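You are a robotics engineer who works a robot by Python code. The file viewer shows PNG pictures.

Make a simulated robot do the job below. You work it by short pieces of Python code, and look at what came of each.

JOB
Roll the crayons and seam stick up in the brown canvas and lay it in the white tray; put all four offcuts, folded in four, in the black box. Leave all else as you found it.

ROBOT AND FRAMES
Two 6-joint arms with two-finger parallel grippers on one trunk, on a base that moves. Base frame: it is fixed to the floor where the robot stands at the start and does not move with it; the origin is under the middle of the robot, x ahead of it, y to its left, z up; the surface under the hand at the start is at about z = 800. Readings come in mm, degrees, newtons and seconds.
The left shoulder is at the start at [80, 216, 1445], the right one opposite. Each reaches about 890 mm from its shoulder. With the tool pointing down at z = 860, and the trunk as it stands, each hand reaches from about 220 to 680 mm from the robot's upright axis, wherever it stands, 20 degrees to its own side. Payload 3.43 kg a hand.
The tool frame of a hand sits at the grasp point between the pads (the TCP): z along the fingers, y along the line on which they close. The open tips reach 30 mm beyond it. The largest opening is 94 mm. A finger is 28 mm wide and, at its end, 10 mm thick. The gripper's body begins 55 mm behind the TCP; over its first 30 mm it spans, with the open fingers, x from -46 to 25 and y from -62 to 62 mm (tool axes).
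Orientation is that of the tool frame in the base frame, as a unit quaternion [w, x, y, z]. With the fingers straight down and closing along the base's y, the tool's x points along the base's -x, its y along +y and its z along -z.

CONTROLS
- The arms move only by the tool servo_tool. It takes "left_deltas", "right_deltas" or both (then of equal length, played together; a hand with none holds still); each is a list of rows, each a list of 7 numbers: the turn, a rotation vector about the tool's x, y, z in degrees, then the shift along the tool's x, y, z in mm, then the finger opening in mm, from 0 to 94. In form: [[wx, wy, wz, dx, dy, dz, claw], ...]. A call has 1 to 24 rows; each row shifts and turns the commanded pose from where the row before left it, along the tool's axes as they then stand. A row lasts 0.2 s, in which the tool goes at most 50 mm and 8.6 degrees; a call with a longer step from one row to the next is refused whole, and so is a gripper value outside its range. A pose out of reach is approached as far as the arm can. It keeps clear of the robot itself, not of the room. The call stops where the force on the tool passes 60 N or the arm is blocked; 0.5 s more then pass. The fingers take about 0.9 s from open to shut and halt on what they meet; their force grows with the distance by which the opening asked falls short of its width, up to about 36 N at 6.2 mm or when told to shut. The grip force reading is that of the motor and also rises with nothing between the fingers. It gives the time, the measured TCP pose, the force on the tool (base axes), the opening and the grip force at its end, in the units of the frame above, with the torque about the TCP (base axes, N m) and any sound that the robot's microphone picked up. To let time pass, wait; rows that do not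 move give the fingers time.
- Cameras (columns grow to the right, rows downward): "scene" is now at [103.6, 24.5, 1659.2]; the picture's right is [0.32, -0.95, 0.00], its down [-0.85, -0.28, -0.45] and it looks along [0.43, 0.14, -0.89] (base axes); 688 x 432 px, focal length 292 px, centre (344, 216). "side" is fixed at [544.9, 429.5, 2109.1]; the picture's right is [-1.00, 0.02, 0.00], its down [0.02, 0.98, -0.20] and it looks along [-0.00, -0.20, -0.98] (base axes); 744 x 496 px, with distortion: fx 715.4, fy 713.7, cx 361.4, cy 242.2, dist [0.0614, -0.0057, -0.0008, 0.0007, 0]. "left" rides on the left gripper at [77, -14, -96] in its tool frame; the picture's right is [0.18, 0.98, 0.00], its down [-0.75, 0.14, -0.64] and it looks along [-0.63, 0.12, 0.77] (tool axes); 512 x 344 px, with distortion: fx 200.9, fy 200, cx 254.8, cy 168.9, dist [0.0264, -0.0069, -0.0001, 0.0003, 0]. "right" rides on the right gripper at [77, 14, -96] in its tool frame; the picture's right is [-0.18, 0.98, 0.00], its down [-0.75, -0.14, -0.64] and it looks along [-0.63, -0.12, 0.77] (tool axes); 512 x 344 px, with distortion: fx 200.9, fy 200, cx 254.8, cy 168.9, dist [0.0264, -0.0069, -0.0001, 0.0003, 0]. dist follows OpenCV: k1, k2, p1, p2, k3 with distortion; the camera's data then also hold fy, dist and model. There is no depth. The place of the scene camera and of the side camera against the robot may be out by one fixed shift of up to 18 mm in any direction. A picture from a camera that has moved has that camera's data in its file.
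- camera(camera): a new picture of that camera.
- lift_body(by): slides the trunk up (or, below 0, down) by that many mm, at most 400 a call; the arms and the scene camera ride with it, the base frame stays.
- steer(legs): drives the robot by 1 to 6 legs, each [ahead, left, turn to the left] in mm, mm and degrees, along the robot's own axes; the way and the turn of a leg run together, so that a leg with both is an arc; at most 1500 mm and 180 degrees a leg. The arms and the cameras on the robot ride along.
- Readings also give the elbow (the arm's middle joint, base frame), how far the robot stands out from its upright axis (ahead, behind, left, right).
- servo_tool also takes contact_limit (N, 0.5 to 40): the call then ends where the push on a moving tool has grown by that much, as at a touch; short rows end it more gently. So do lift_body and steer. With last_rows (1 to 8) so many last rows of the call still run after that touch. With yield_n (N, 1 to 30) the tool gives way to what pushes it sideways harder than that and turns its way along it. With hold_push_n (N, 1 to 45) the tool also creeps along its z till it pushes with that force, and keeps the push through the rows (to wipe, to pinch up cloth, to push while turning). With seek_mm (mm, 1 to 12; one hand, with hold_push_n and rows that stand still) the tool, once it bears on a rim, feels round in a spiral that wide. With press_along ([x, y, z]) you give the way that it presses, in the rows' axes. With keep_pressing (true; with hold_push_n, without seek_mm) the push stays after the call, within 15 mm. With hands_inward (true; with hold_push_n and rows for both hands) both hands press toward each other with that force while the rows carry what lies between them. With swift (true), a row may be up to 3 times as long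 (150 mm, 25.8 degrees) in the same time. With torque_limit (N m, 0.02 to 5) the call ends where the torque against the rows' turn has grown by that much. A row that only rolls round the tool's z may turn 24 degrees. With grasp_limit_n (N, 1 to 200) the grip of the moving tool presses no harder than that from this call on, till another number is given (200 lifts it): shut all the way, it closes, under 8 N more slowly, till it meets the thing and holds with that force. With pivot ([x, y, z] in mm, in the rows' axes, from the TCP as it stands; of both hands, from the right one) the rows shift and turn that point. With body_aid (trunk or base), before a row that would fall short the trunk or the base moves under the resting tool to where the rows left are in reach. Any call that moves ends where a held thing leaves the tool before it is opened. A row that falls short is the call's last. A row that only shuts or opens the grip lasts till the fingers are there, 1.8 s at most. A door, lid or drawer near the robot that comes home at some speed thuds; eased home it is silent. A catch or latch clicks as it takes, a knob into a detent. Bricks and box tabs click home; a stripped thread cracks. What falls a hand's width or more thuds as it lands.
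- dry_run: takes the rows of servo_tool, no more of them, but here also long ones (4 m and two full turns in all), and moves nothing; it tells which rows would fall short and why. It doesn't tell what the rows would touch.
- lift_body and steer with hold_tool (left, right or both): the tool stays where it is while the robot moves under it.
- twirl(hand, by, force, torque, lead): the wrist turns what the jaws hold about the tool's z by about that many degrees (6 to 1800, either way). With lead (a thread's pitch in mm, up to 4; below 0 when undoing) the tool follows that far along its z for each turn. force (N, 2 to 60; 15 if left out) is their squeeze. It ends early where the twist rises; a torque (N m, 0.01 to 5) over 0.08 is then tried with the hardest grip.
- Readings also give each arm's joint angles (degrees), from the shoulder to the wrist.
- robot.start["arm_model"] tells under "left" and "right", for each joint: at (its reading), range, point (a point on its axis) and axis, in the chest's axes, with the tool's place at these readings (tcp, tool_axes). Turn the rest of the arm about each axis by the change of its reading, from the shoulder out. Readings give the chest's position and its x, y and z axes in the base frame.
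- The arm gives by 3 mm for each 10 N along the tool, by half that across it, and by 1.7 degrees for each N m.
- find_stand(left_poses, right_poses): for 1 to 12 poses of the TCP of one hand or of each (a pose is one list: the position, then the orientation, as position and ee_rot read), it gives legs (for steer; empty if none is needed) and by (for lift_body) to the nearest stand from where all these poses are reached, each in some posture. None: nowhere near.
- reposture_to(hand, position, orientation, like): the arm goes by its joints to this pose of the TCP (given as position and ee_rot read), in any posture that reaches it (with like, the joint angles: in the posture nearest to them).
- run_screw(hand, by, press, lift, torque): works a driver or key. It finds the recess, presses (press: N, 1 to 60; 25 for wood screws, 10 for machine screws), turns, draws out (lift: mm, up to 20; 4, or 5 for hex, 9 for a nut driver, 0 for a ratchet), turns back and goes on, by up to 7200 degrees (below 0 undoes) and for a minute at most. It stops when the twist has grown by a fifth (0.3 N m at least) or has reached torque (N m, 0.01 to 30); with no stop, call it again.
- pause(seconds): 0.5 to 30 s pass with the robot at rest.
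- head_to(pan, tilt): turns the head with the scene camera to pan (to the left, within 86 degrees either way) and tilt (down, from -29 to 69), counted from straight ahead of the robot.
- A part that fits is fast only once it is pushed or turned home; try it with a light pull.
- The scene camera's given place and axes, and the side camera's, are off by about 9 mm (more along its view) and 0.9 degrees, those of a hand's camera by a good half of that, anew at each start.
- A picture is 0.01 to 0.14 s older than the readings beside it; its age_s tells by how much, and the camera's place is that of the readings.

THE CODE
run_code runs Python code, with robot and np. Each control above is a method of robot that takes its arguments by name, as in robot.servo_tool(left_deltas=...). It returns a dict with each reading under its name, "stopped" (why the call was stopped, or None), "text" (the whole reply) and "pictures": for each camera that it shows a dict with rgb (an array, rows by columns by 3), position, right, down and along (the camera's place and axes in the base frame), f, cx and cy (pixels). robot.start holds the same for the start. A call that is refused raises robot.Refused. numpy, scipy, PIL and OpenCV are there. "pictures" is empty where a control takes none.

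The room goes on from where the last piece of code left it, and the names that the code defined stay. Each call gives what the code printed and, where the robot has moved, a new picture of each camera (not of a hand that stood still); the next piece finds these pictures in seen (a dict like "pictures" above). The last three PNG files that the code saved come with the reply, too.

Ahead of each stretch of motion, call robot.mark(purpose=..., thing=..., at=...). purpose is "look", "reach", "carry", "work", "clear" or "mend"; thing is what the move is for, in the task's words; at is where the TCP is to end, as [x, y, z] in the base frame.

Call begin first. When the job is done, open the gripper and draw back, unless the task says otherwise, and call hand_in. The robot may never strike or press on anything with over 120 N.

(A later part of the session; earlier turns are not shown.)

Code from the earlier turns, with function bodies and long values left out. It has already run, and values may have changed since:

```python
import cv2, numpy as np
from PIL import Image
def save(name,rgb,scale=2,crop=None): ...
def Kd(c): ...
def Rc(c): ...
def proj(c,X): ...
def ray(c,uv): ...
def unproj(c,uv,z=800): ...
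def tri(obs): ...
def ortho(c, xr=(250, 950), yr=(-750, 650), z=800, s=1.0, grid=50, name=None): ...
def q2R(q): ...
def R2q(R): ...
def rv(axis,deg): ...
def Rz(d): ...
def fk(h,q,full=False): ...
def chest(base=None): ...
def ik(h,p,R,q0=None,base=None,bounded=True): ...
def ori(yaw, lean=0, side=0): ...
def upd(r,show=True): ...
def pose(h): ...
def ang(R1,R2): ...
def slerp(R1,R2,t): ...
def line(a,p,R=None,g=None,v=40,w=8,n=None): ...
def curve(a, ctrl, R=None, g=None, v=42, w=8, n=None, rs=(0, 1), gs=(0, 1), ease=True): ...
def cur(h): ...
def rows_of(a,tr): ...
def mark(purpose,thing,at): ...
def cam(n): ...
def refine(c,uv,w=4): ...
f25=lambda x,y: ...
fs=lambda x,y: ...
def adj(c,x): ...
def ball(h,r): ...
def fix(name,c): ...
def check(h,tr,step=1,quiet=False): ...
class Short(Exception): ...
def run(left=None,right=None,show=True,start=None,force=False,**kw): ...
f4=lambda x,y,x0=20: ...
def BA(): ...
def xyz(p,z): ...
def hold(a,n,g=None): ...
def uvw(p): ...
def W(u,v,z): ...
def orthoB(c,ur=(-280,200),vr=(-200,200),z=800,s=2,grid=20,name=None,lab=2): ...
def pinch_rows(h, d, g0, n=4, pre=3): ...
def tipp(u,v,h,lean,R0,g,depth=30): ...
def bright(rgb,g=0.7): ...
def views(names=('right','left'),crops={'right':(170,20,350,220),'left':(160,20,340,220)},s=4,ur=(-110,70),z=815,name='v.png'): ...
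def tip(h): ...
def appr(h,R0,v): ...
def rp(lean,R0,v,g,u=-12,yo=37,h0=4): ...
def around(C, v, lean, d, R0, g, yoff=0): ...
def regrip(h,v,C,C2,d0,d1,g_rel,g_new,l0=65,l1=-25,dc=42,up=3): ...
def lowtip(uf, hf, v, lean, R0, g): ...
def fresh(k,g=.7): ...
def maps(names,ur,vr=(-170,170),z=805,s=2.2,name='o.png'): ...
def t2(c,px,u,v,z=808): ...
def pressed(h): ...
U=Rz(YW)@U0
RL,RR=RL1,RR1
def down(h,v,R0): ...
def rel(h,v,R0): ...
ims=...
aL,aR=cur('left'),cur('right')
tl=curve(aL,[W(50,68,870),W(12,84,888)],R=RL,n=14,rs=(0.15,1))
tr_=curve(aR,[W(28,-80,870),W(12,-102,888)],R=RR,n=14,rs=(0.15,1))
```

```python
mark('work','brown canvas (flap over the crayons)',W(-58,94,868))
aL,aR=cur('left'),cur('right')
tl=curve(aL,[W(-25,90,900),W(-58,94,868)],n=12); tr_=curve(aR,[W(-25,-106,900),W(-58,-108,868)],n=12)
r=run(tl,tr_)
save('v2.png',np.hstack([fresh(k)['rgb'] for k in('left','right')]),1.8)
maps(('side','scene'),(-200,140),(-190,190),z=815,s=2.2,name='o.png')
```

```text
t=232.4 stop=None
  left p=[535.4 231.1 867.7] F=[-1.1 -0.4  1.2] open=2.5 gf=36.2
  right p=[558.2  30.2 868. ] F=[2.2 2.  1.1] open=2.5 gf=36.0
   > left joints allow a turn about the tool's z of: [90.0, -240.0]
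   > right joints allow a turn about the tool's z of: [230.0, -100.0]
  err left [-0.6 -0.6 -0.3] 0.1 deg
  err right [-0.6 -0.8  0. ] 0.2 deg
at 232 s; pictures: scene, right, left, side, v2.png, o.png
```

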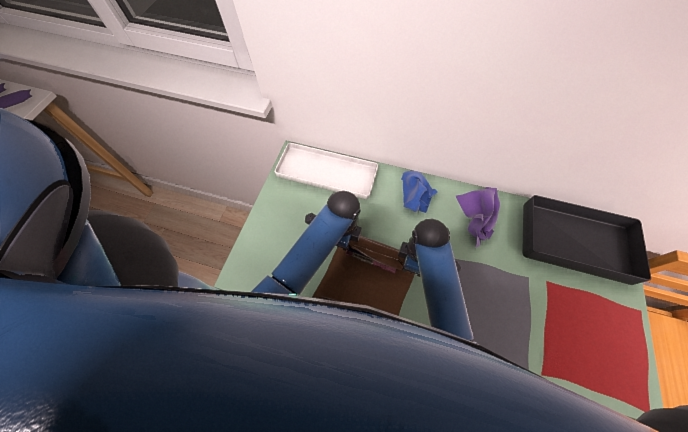

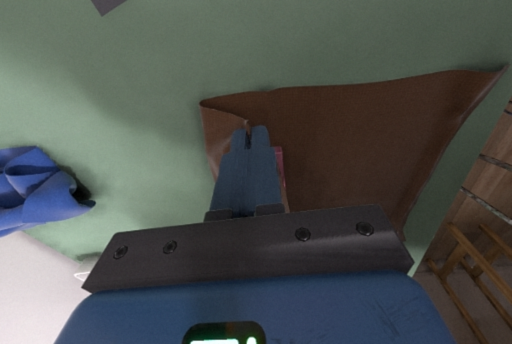

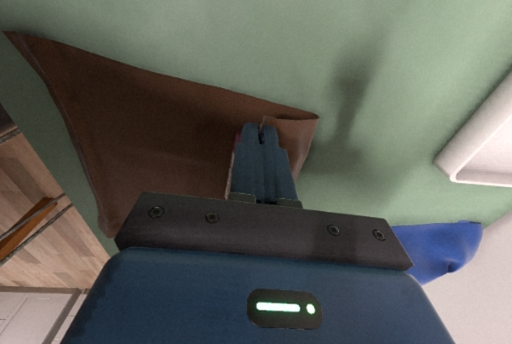

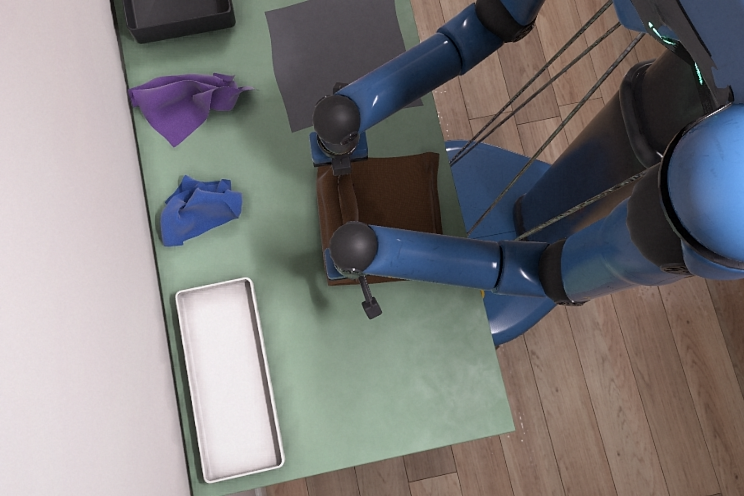

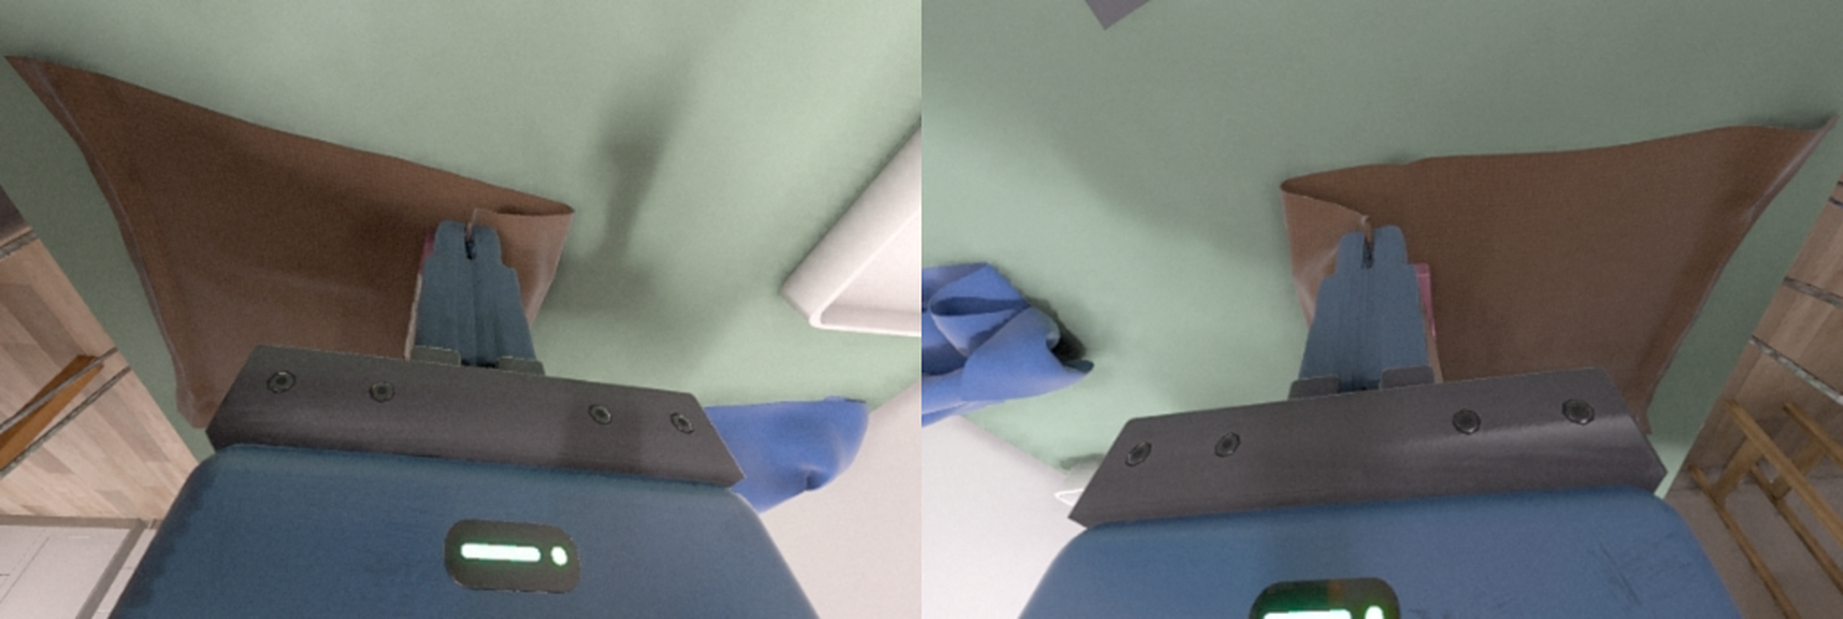

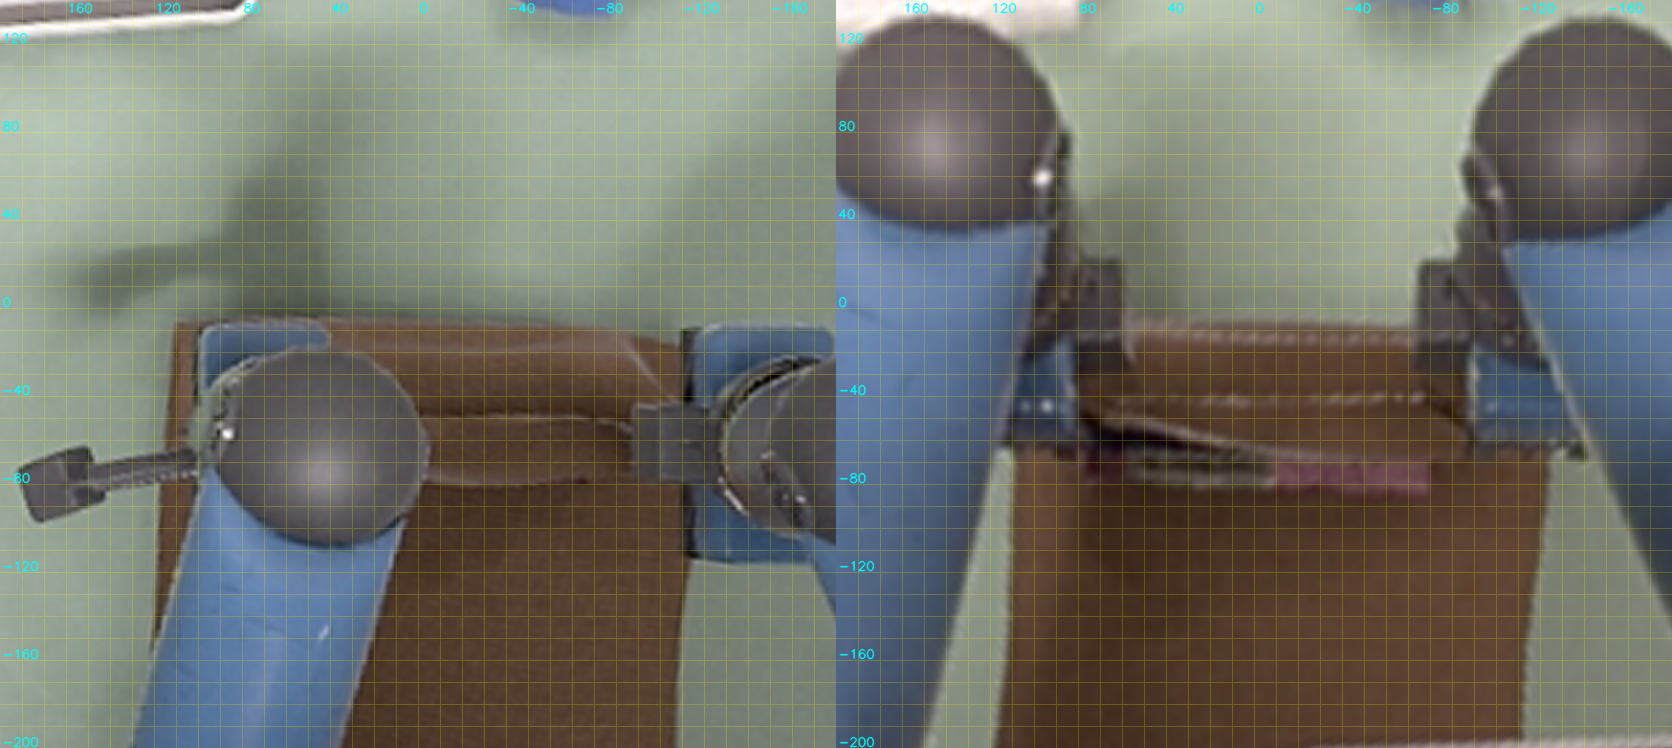

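```python
aL,aR=cur('left'),cur('right')
tl=curve(aL,[W(-72,97,858),W(-76,98,843)],n=7); tr_=curve(aR,[W(-72,-107,858),W(-76,-107,843)],n=7)
r=run(tl,tr_)
save('v2.png',np.hstack([fresh(k)['rgb'] for k in('left','right')]),1.8)
maps(('side','scene'),(-200,60),(-190,190),z=815,s=2.2,name='o.png')
```

```text
t=234.3 stop=None
  left p=[518.6 233.7 843.9] F=[-0.7 -0.3  5.2] open=2.5 gf=36.2
  right p=[541.2  30.1 843.5] F=[1.7 1.3 2.8] open=2.5 gf=35.6
   > left joints allow a turn about the tool's z of: [90.0, -240.0]
   > right joints allow a turn about the tool's z of: [230.0, -110.0]
  err left [1.  0.  0.9] 0.3 deg
  err right [0.4 0.1 0.5] 0.3 deg
at 234 s; pictures: scene, right, left, side, v2.png, o.png
```

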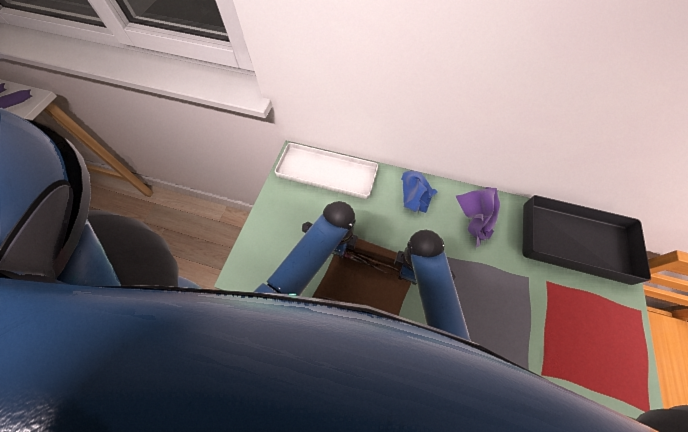

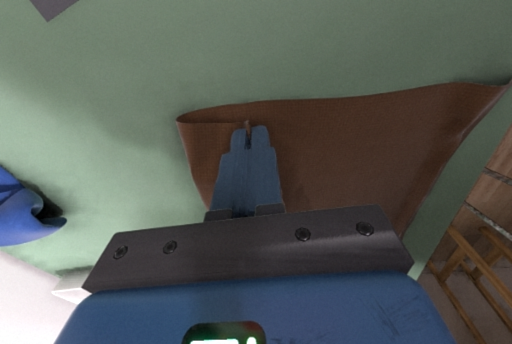

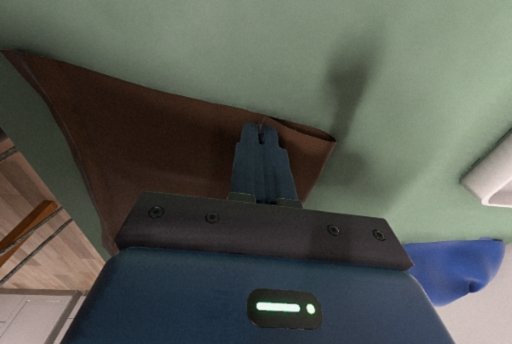

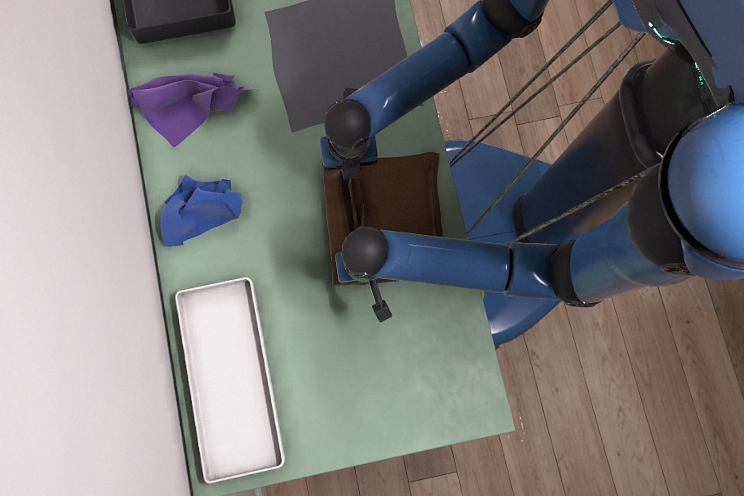

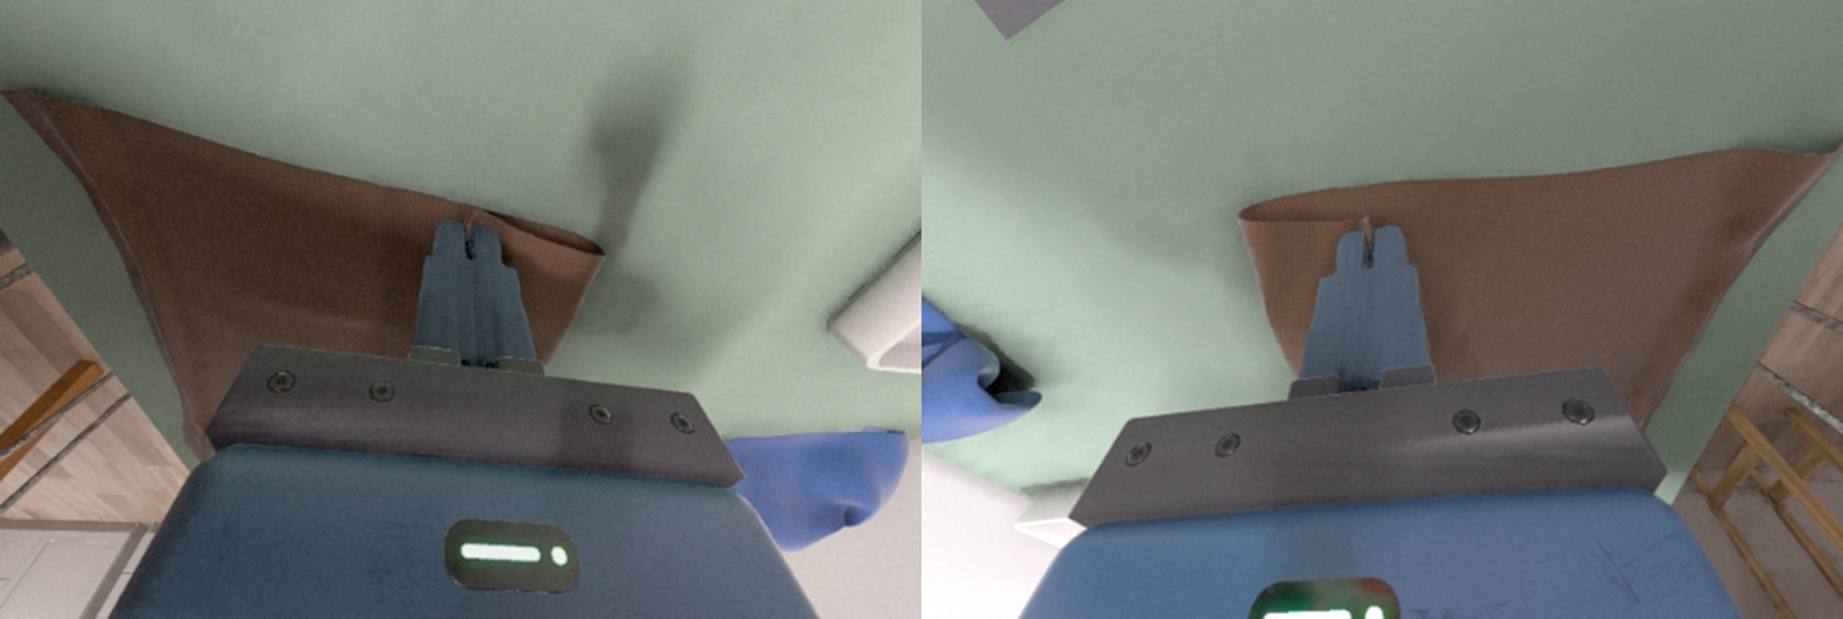

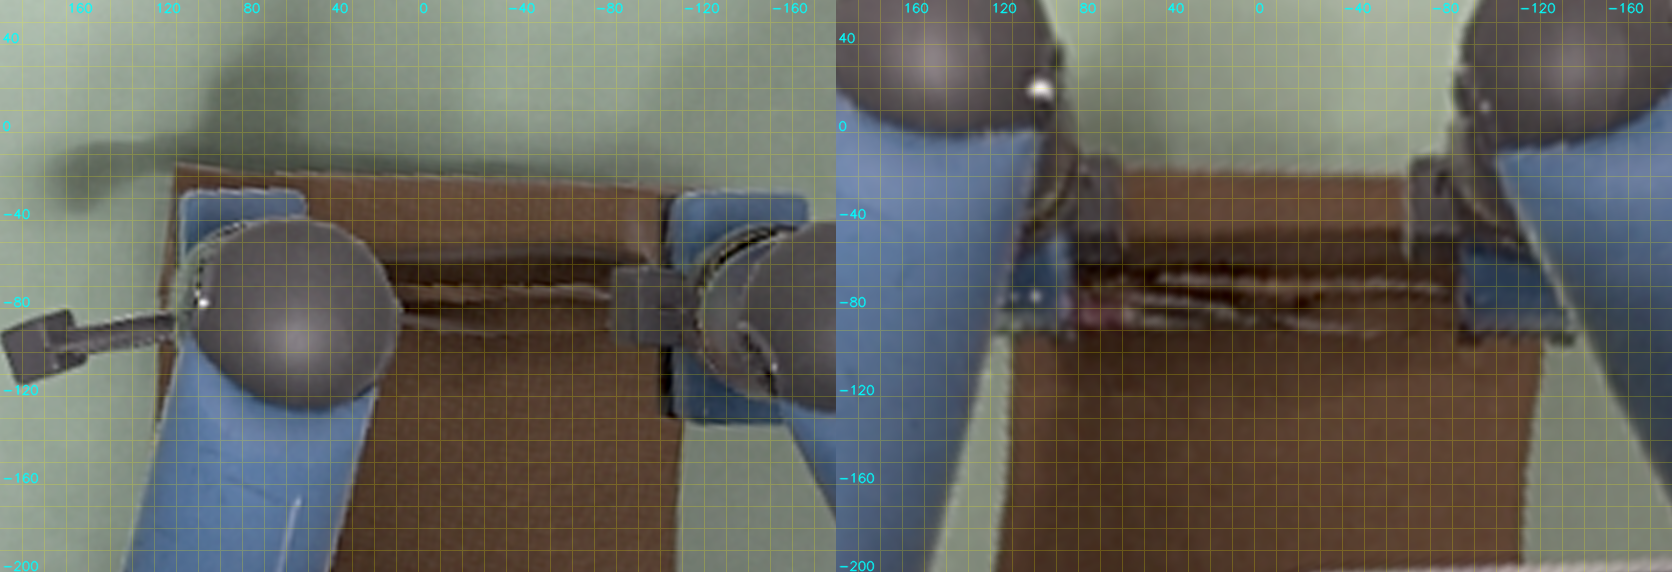

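```python
mark('clear','brown canvas (flap)',W(-80,98,880))
aL,aR=cur('left'),cur('right')
aL=(W(-76,98,843),RL,0);aR=(W(-76,-107,843),RR,0)
tl=hold(aL,4,22); tr_=hold(aR,4,22)
tl+=line(tl[-1],W(-80,100,884),n=4); tr_+=line(tr_[-1],W(-80,-109,884),n=4)
run(tl,tr_,show=False)
mark('reach','brown canvas (near edge)',W(-212,85,862))
tl=curve(cur('left'),[W(-130,95,905),W(-212,90,862)],g=35,n=7); tr_=curve(cur('right'),[W(-130,-100,905),W(-218,-75,862)],g=35,n=7)
r=run(tl,tr_)
save('v2.png',np.hstack([fresh(k)['rgb'] for k in('left','right')]),1.8)
maps(('side','scene'),(-290,30),(-190,190),z=810,s=2.2,name='o.png')
maps(('left','right'),(-290,30),(-190,190),z=802,s=2.2,name='o2.png')
```

```text
t=238.2 stop=None
  left p=[383.1 210.3 861.3] F=[0.7 0.8 2.3] open=35.3 gf=0.1
  right p=[395.1  45.2 862.6] F=[0.5 1.2 0.1] open=34.6 gf=0.0
   > left joints allow a turn about the tool's z of: [110.0, -230.0]
   > right joints allow a turn about the tool's z of: [210.0, -130.0]
  err left [-0.3 -0.  -0.7] 0.3 deg
  err right [-1.  -0.5  0.6] 0.4 deg
at 238 s; pictures: scene, right, left, side, v2.png, o.png, o2.png
```

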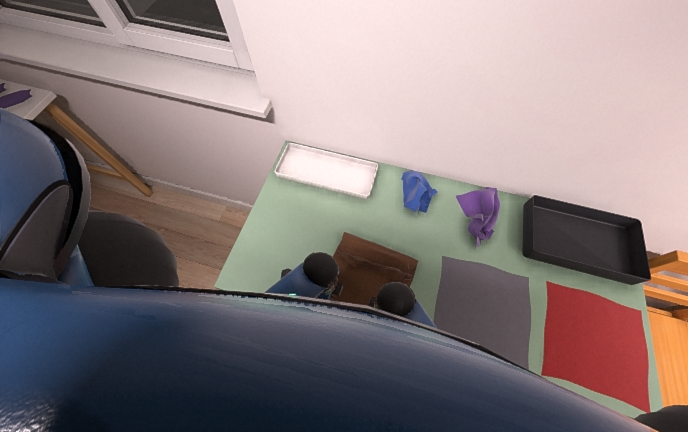

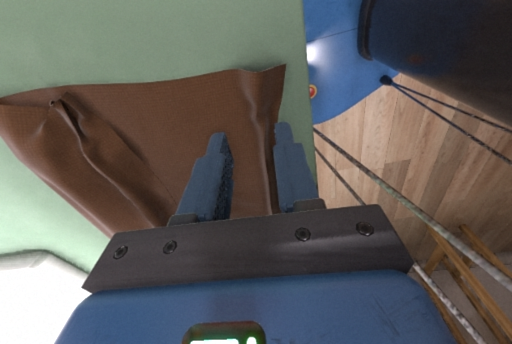

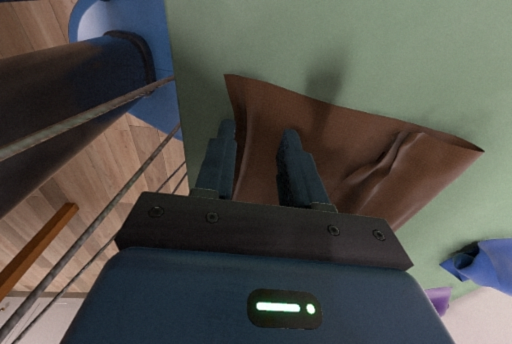

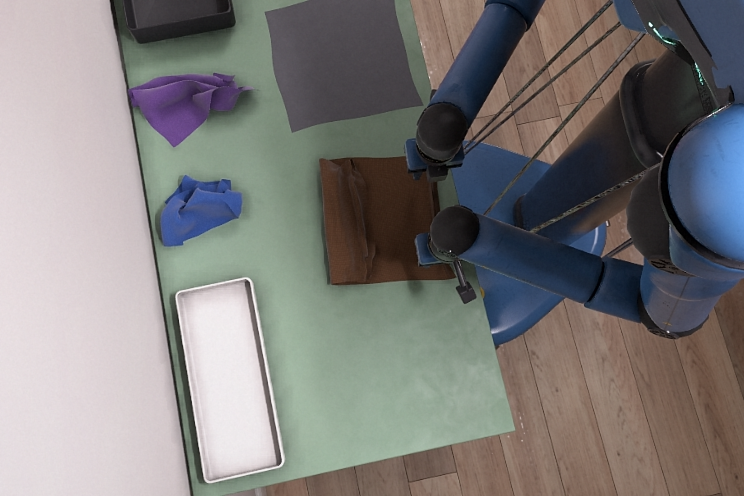

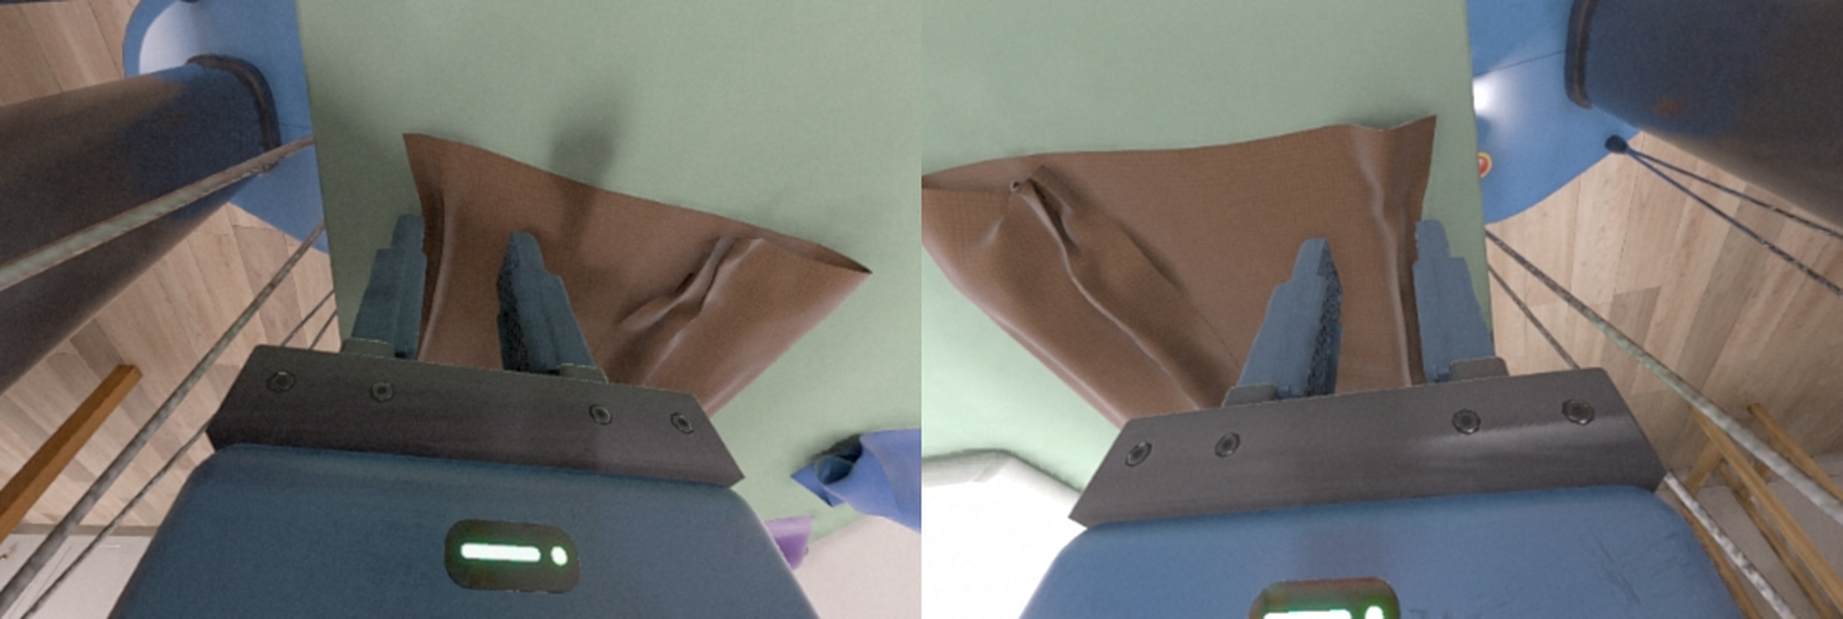

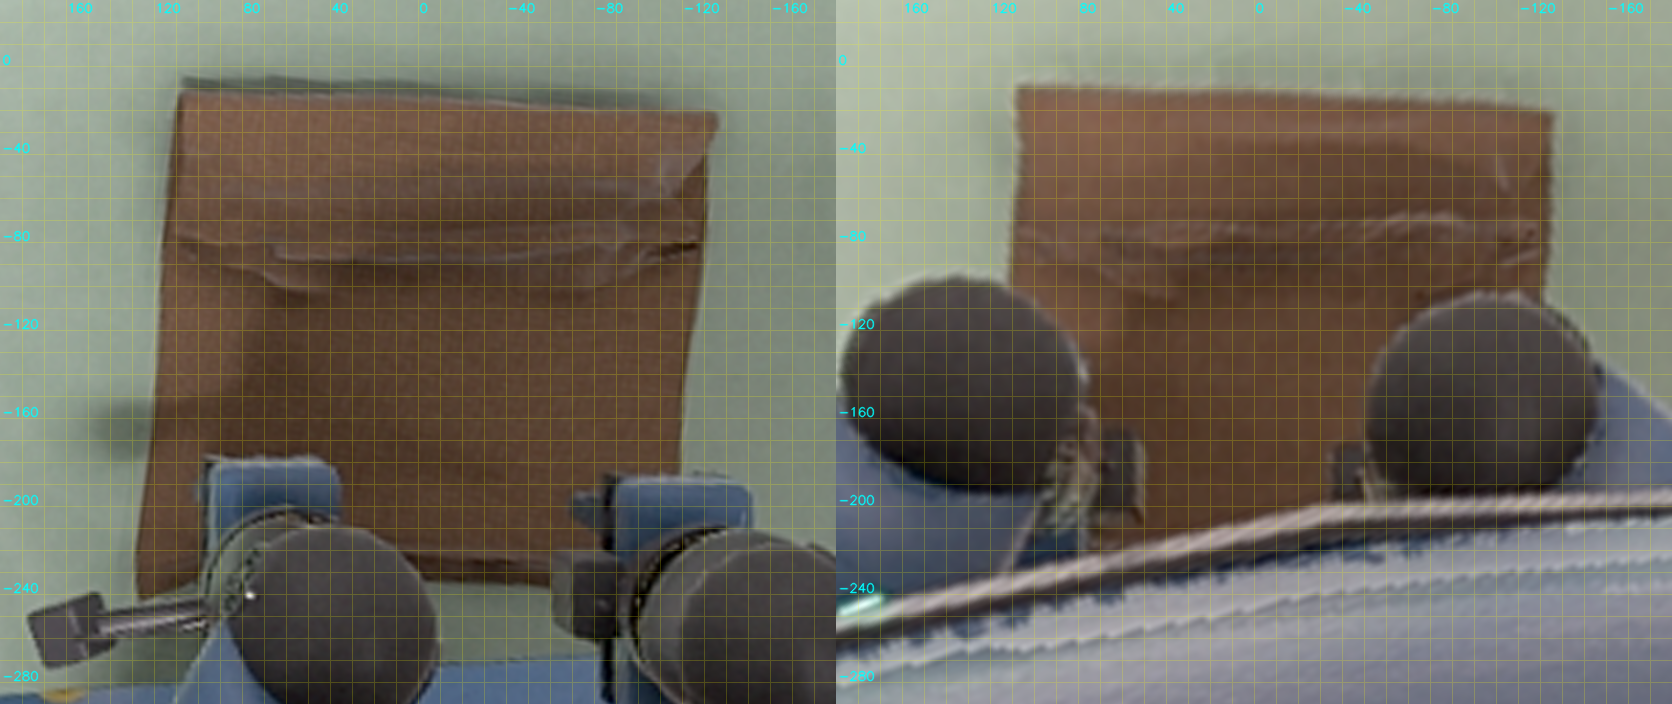

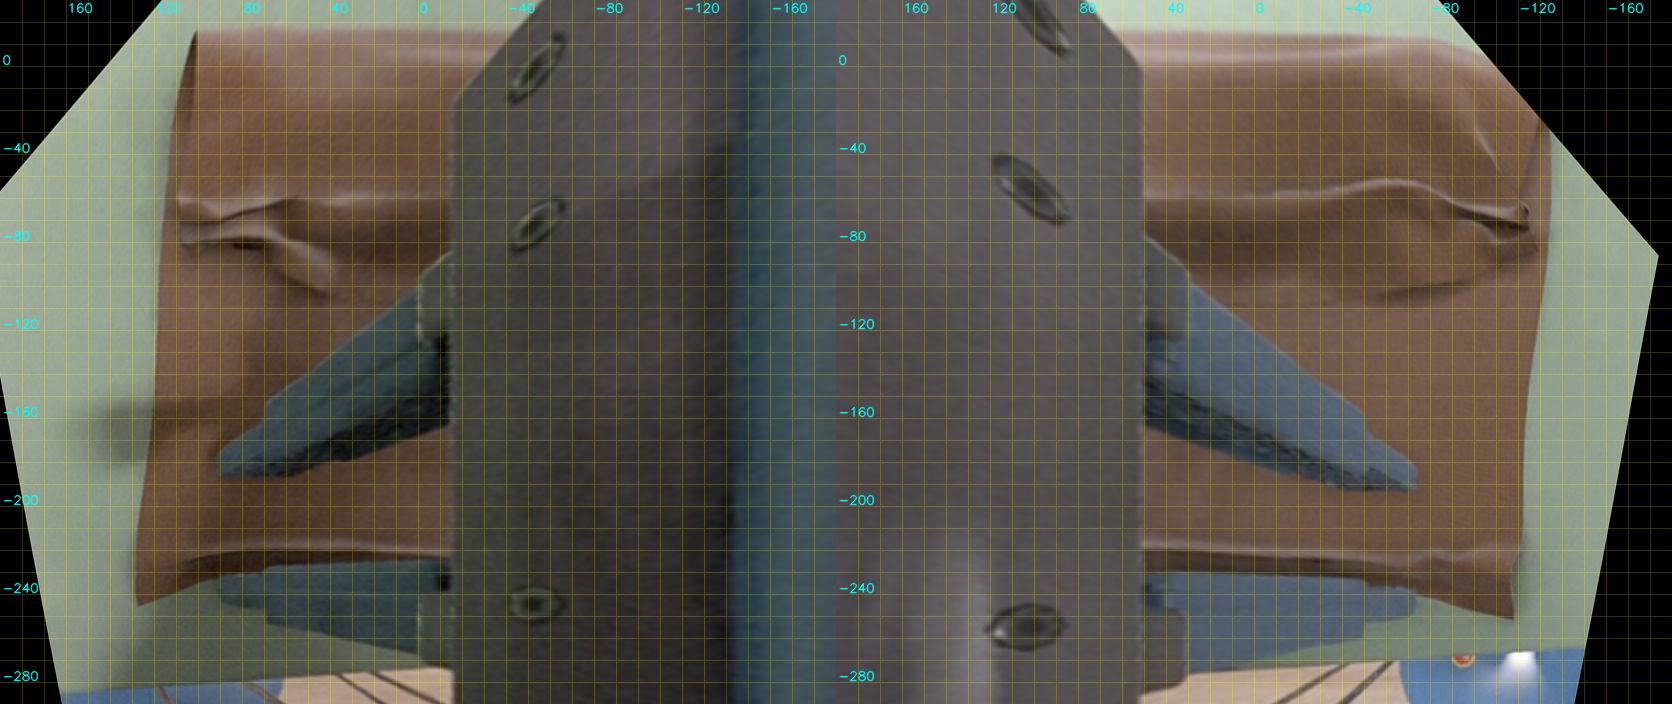

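```python
mark('reach','brown canvas (near edge)',W(-218,92,831))
tl=line(cur('left'),W(-218,92,832.5),g=26,n=4); tr_=line(cur('right'),W(-224,-76,832.5),g=26,n=4)
run(tl,tr_,show=False)
tl=pinch_rows('left',12*U,26,n=3); tr_=pinch_rows('right',12*U,26,n=3)
r=run(tl,tr_,hold_push_n=6)
save('v2.png',np.hstack([fresh(k)['rgb'] for k in('left','right')]),1.8)
print(tip('left'),tip('right'))
```

```text
t=242.2 stop=None
  left p=[388.4 213.  831.3] F=[-3.4 -1.5  8.1] open=2.1 gf=23.8
  right p=[402.5  46.1 831.2] F=[0.3 2.4 6. ] open=1.9 gf=35.3
   > left joints allow a turn about the tool's z of: [110.0, -230.0]
   > right joints allow a turn about the tool's z of: [210.0, -130.0]
  err left [-1.  -0.2 -1.4] 0.1 deg
  err right [-0.5  0.7 -1.2] 0.1 deg
[-206.7   92.2    1.3] [-211.6  -75.3    1.2]
at 242 s; pictures: scene, right, left, side, v2.png
```

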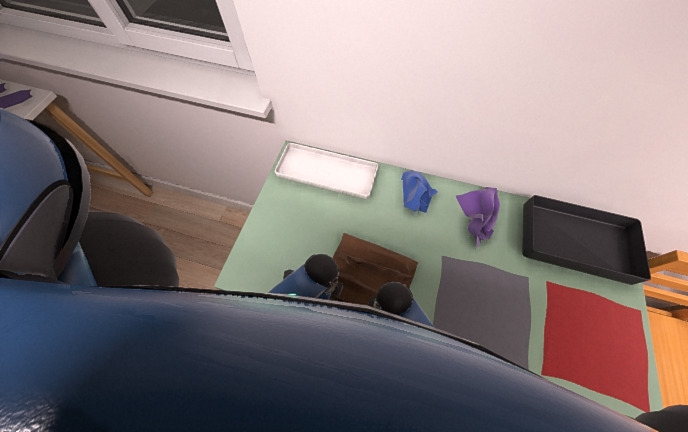

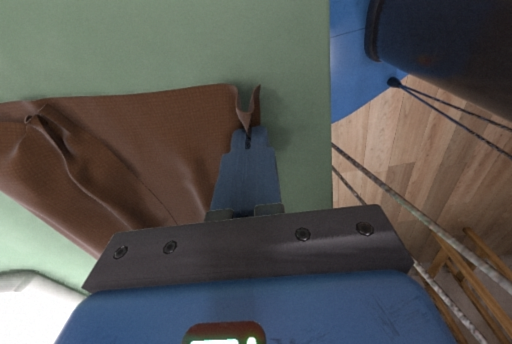

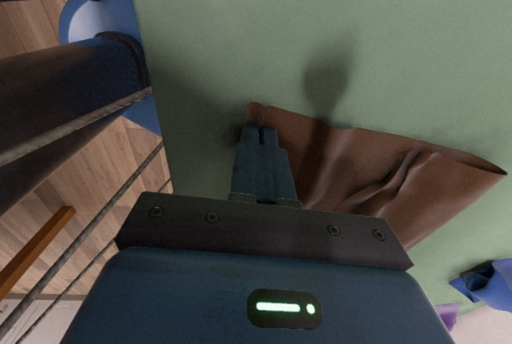

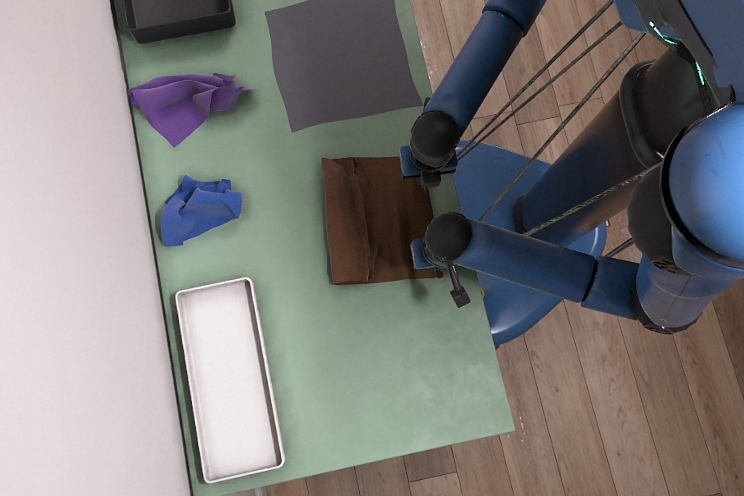

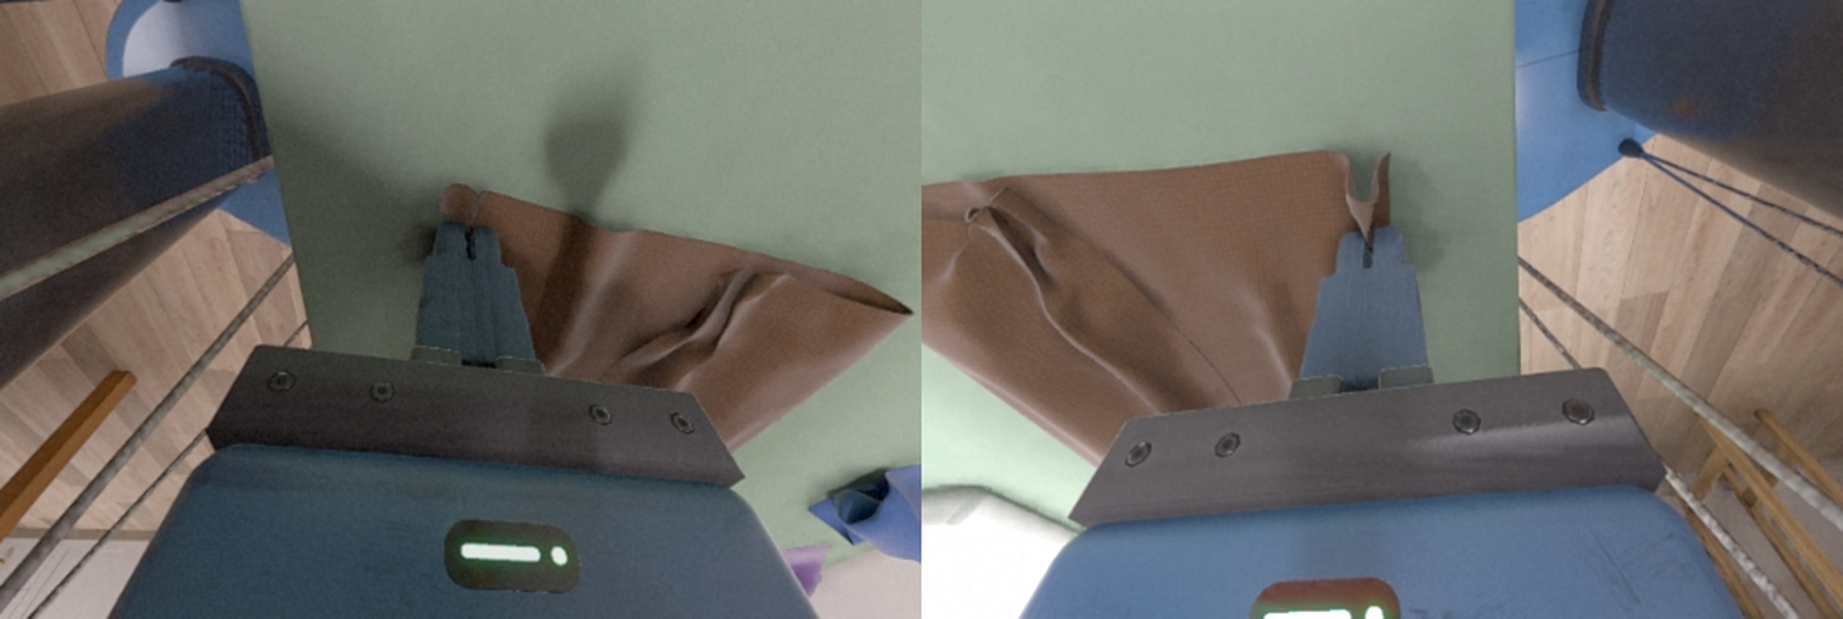

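```python
mark('work','brown canvas (tail round the bundle)',W(-92,86,930))
def arc(u0,v0,uc,r0,r1,a0,a1,v1,R,n):
    out=[]
    for t in np.arange(1,n+1)/n:
        s=0.6*t+0.4*(1-np.cos(np.pi*t))/2
        a=np.radians(a0+(a1-a0)*s); r_=r0+(r1-r0)*s
        out.append((W(uc-r_*np.cos(a),v0+(v1-v0)*s,831+r_*np.sin(a)),R,0))
    return out
tl=arc(-206.7,92.2,-90,116.7,104,0,92,86,RL,14); tr_=arc(-211.6,-75.3,-97,114.6,104,0,92,-82,RR,14)
r=run(tl,tr_,start={h:pressed(h) for h in('left','right')})
save('v2.png',np.hstack([fresh(k)['rgb'] for k in('left','right')]),1.8)
maps(('side','scene'),(-200,60),(-190,190),z=815,s=2.2,name='o.png')
```

```text
t=245.6 stop=None
  left p=[510.7 220.7 935.4] F=[-0.5 -0.2  0.7] open=2.1 gf=24.3
  right p=[521.4  54.1 935.3] F=[ 0.2  0.8 -0.2] open=1.9 gf=35.2
   > left joints allow a turn about the tool's z of: [100.0, -240.0]
   > right joints allow a turn about the tool's z of: [230.0, -110.0]
  err left [2.  0.1 0.5] 0.2 deg
  err right [0.6 1.3 0.4] 0.6 deg
at 246 s; pictures: scene, right, left, side, v2.png, o.png
```

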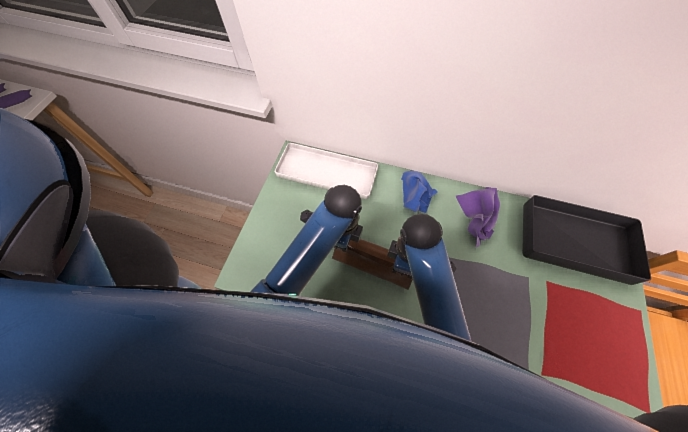

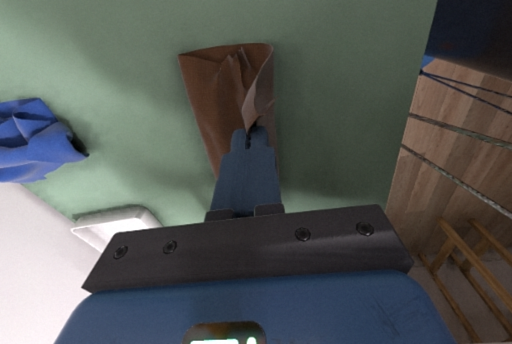

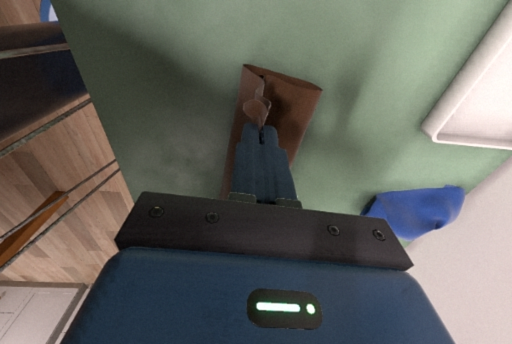

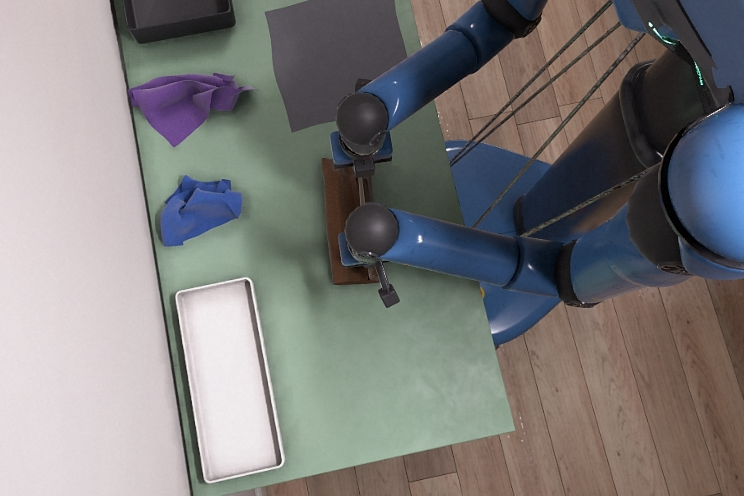

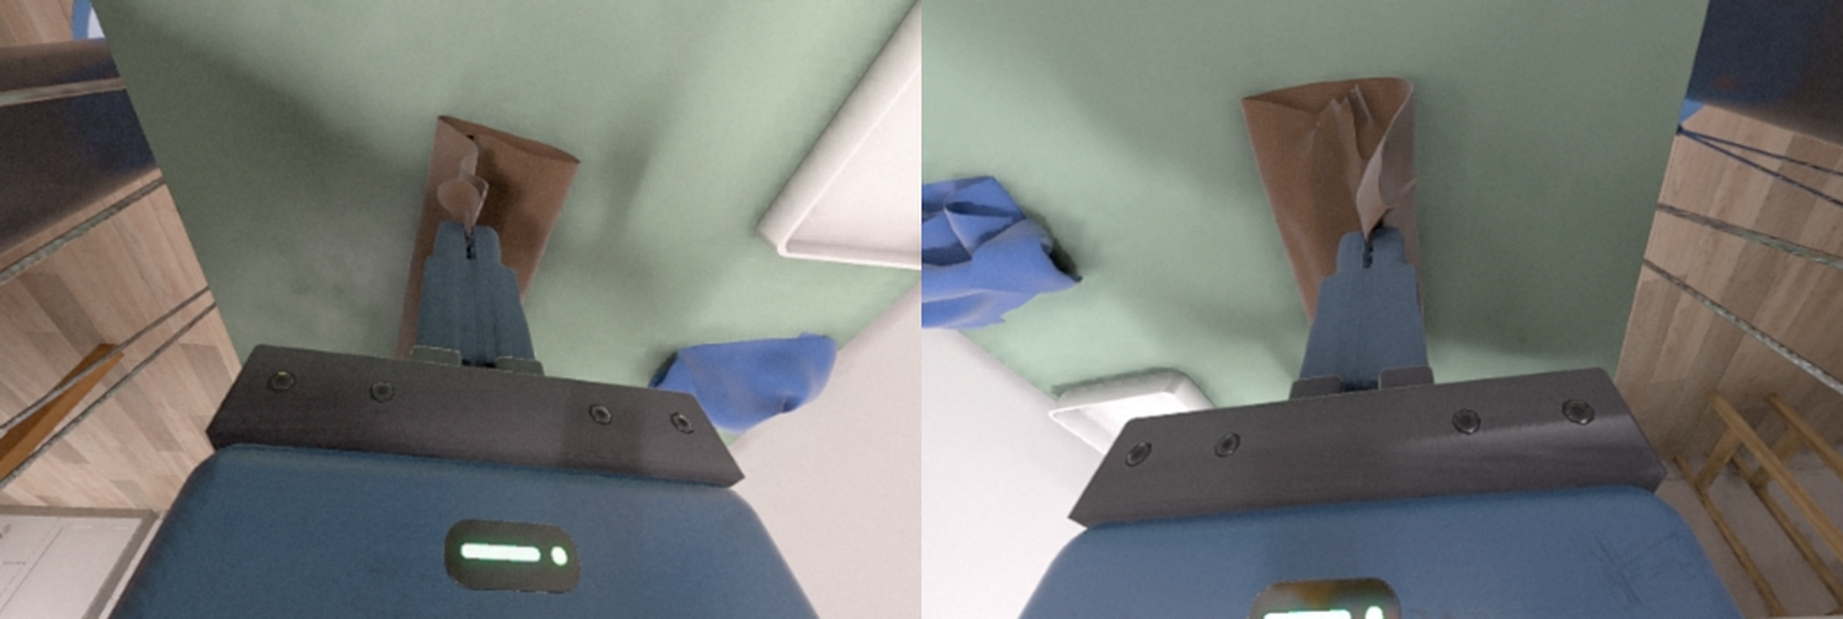

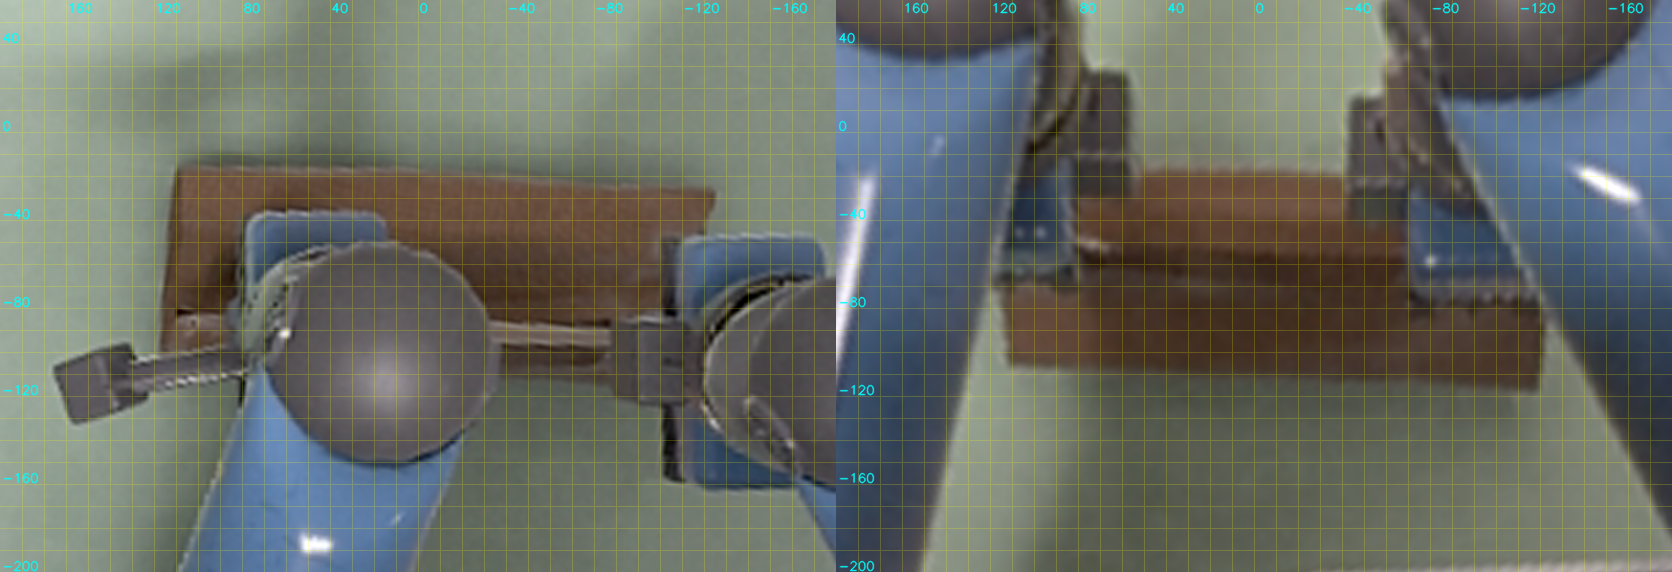

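```python
mark('work','brown canvas (tail round the bundle)',W(8,81,838))
def tailpath(du,v0,v1,R,a):
    pts=[]
    for ang_ in (100,110,120,130,140,150,160,169):
        r_=np.interp(ang_,[92,110],[90,103]); t=np.radians(ang_)
        pts.append((-88-r_*np.cos(t),16+r_*np.sin(t)))
    pts+=[(13,26),(11,17),(9,10)]
    out=[];p=a
    for i,(u,h) in enumerate(pts):
        q=(W(u+du,v0+(v1-v0)*(i+1)/len(pts),830+h),R,0)
        out+=line(p,q[0],R,v=13);p=q
    return out
tl=tailpath(0,86,81,RL,cur('left'));tr_=tailpath(-7,-82,-87,RR,cur('right'))
print(len(tl),len(tr_))
r=run(tl,tr_)
save('v2.png',np.hstack([fresh(k)['rgb'] for k in('left','right')]),1.8)
maps(('side','scene'),(-160,100),(-190,190),z=815,s=2.2,name='o.png')
```

```text
19 19
t=250.0 stop=None
  left p=[603.6 226.3 840.3] F=[ 1.6 -0.3  0. ] open=2.1 gf=24.1
  right p=[615.   58.8 839.7] F=[1.2 1.6 0.3] open=1.9 gf=35.3
   > left joints allow a turn about the tool's z of: [90.0, -240.0]
   > right joints allow a turn about the tool's z of: [230.0, -100.0]
  err left [-0.4 -0.1  0.3] 0.2 deg
  err right [-1.1  0.1 -0.3] 0.2 deg
at 250 s; pictures: scene, right, left, side, v2.png, o.png
```

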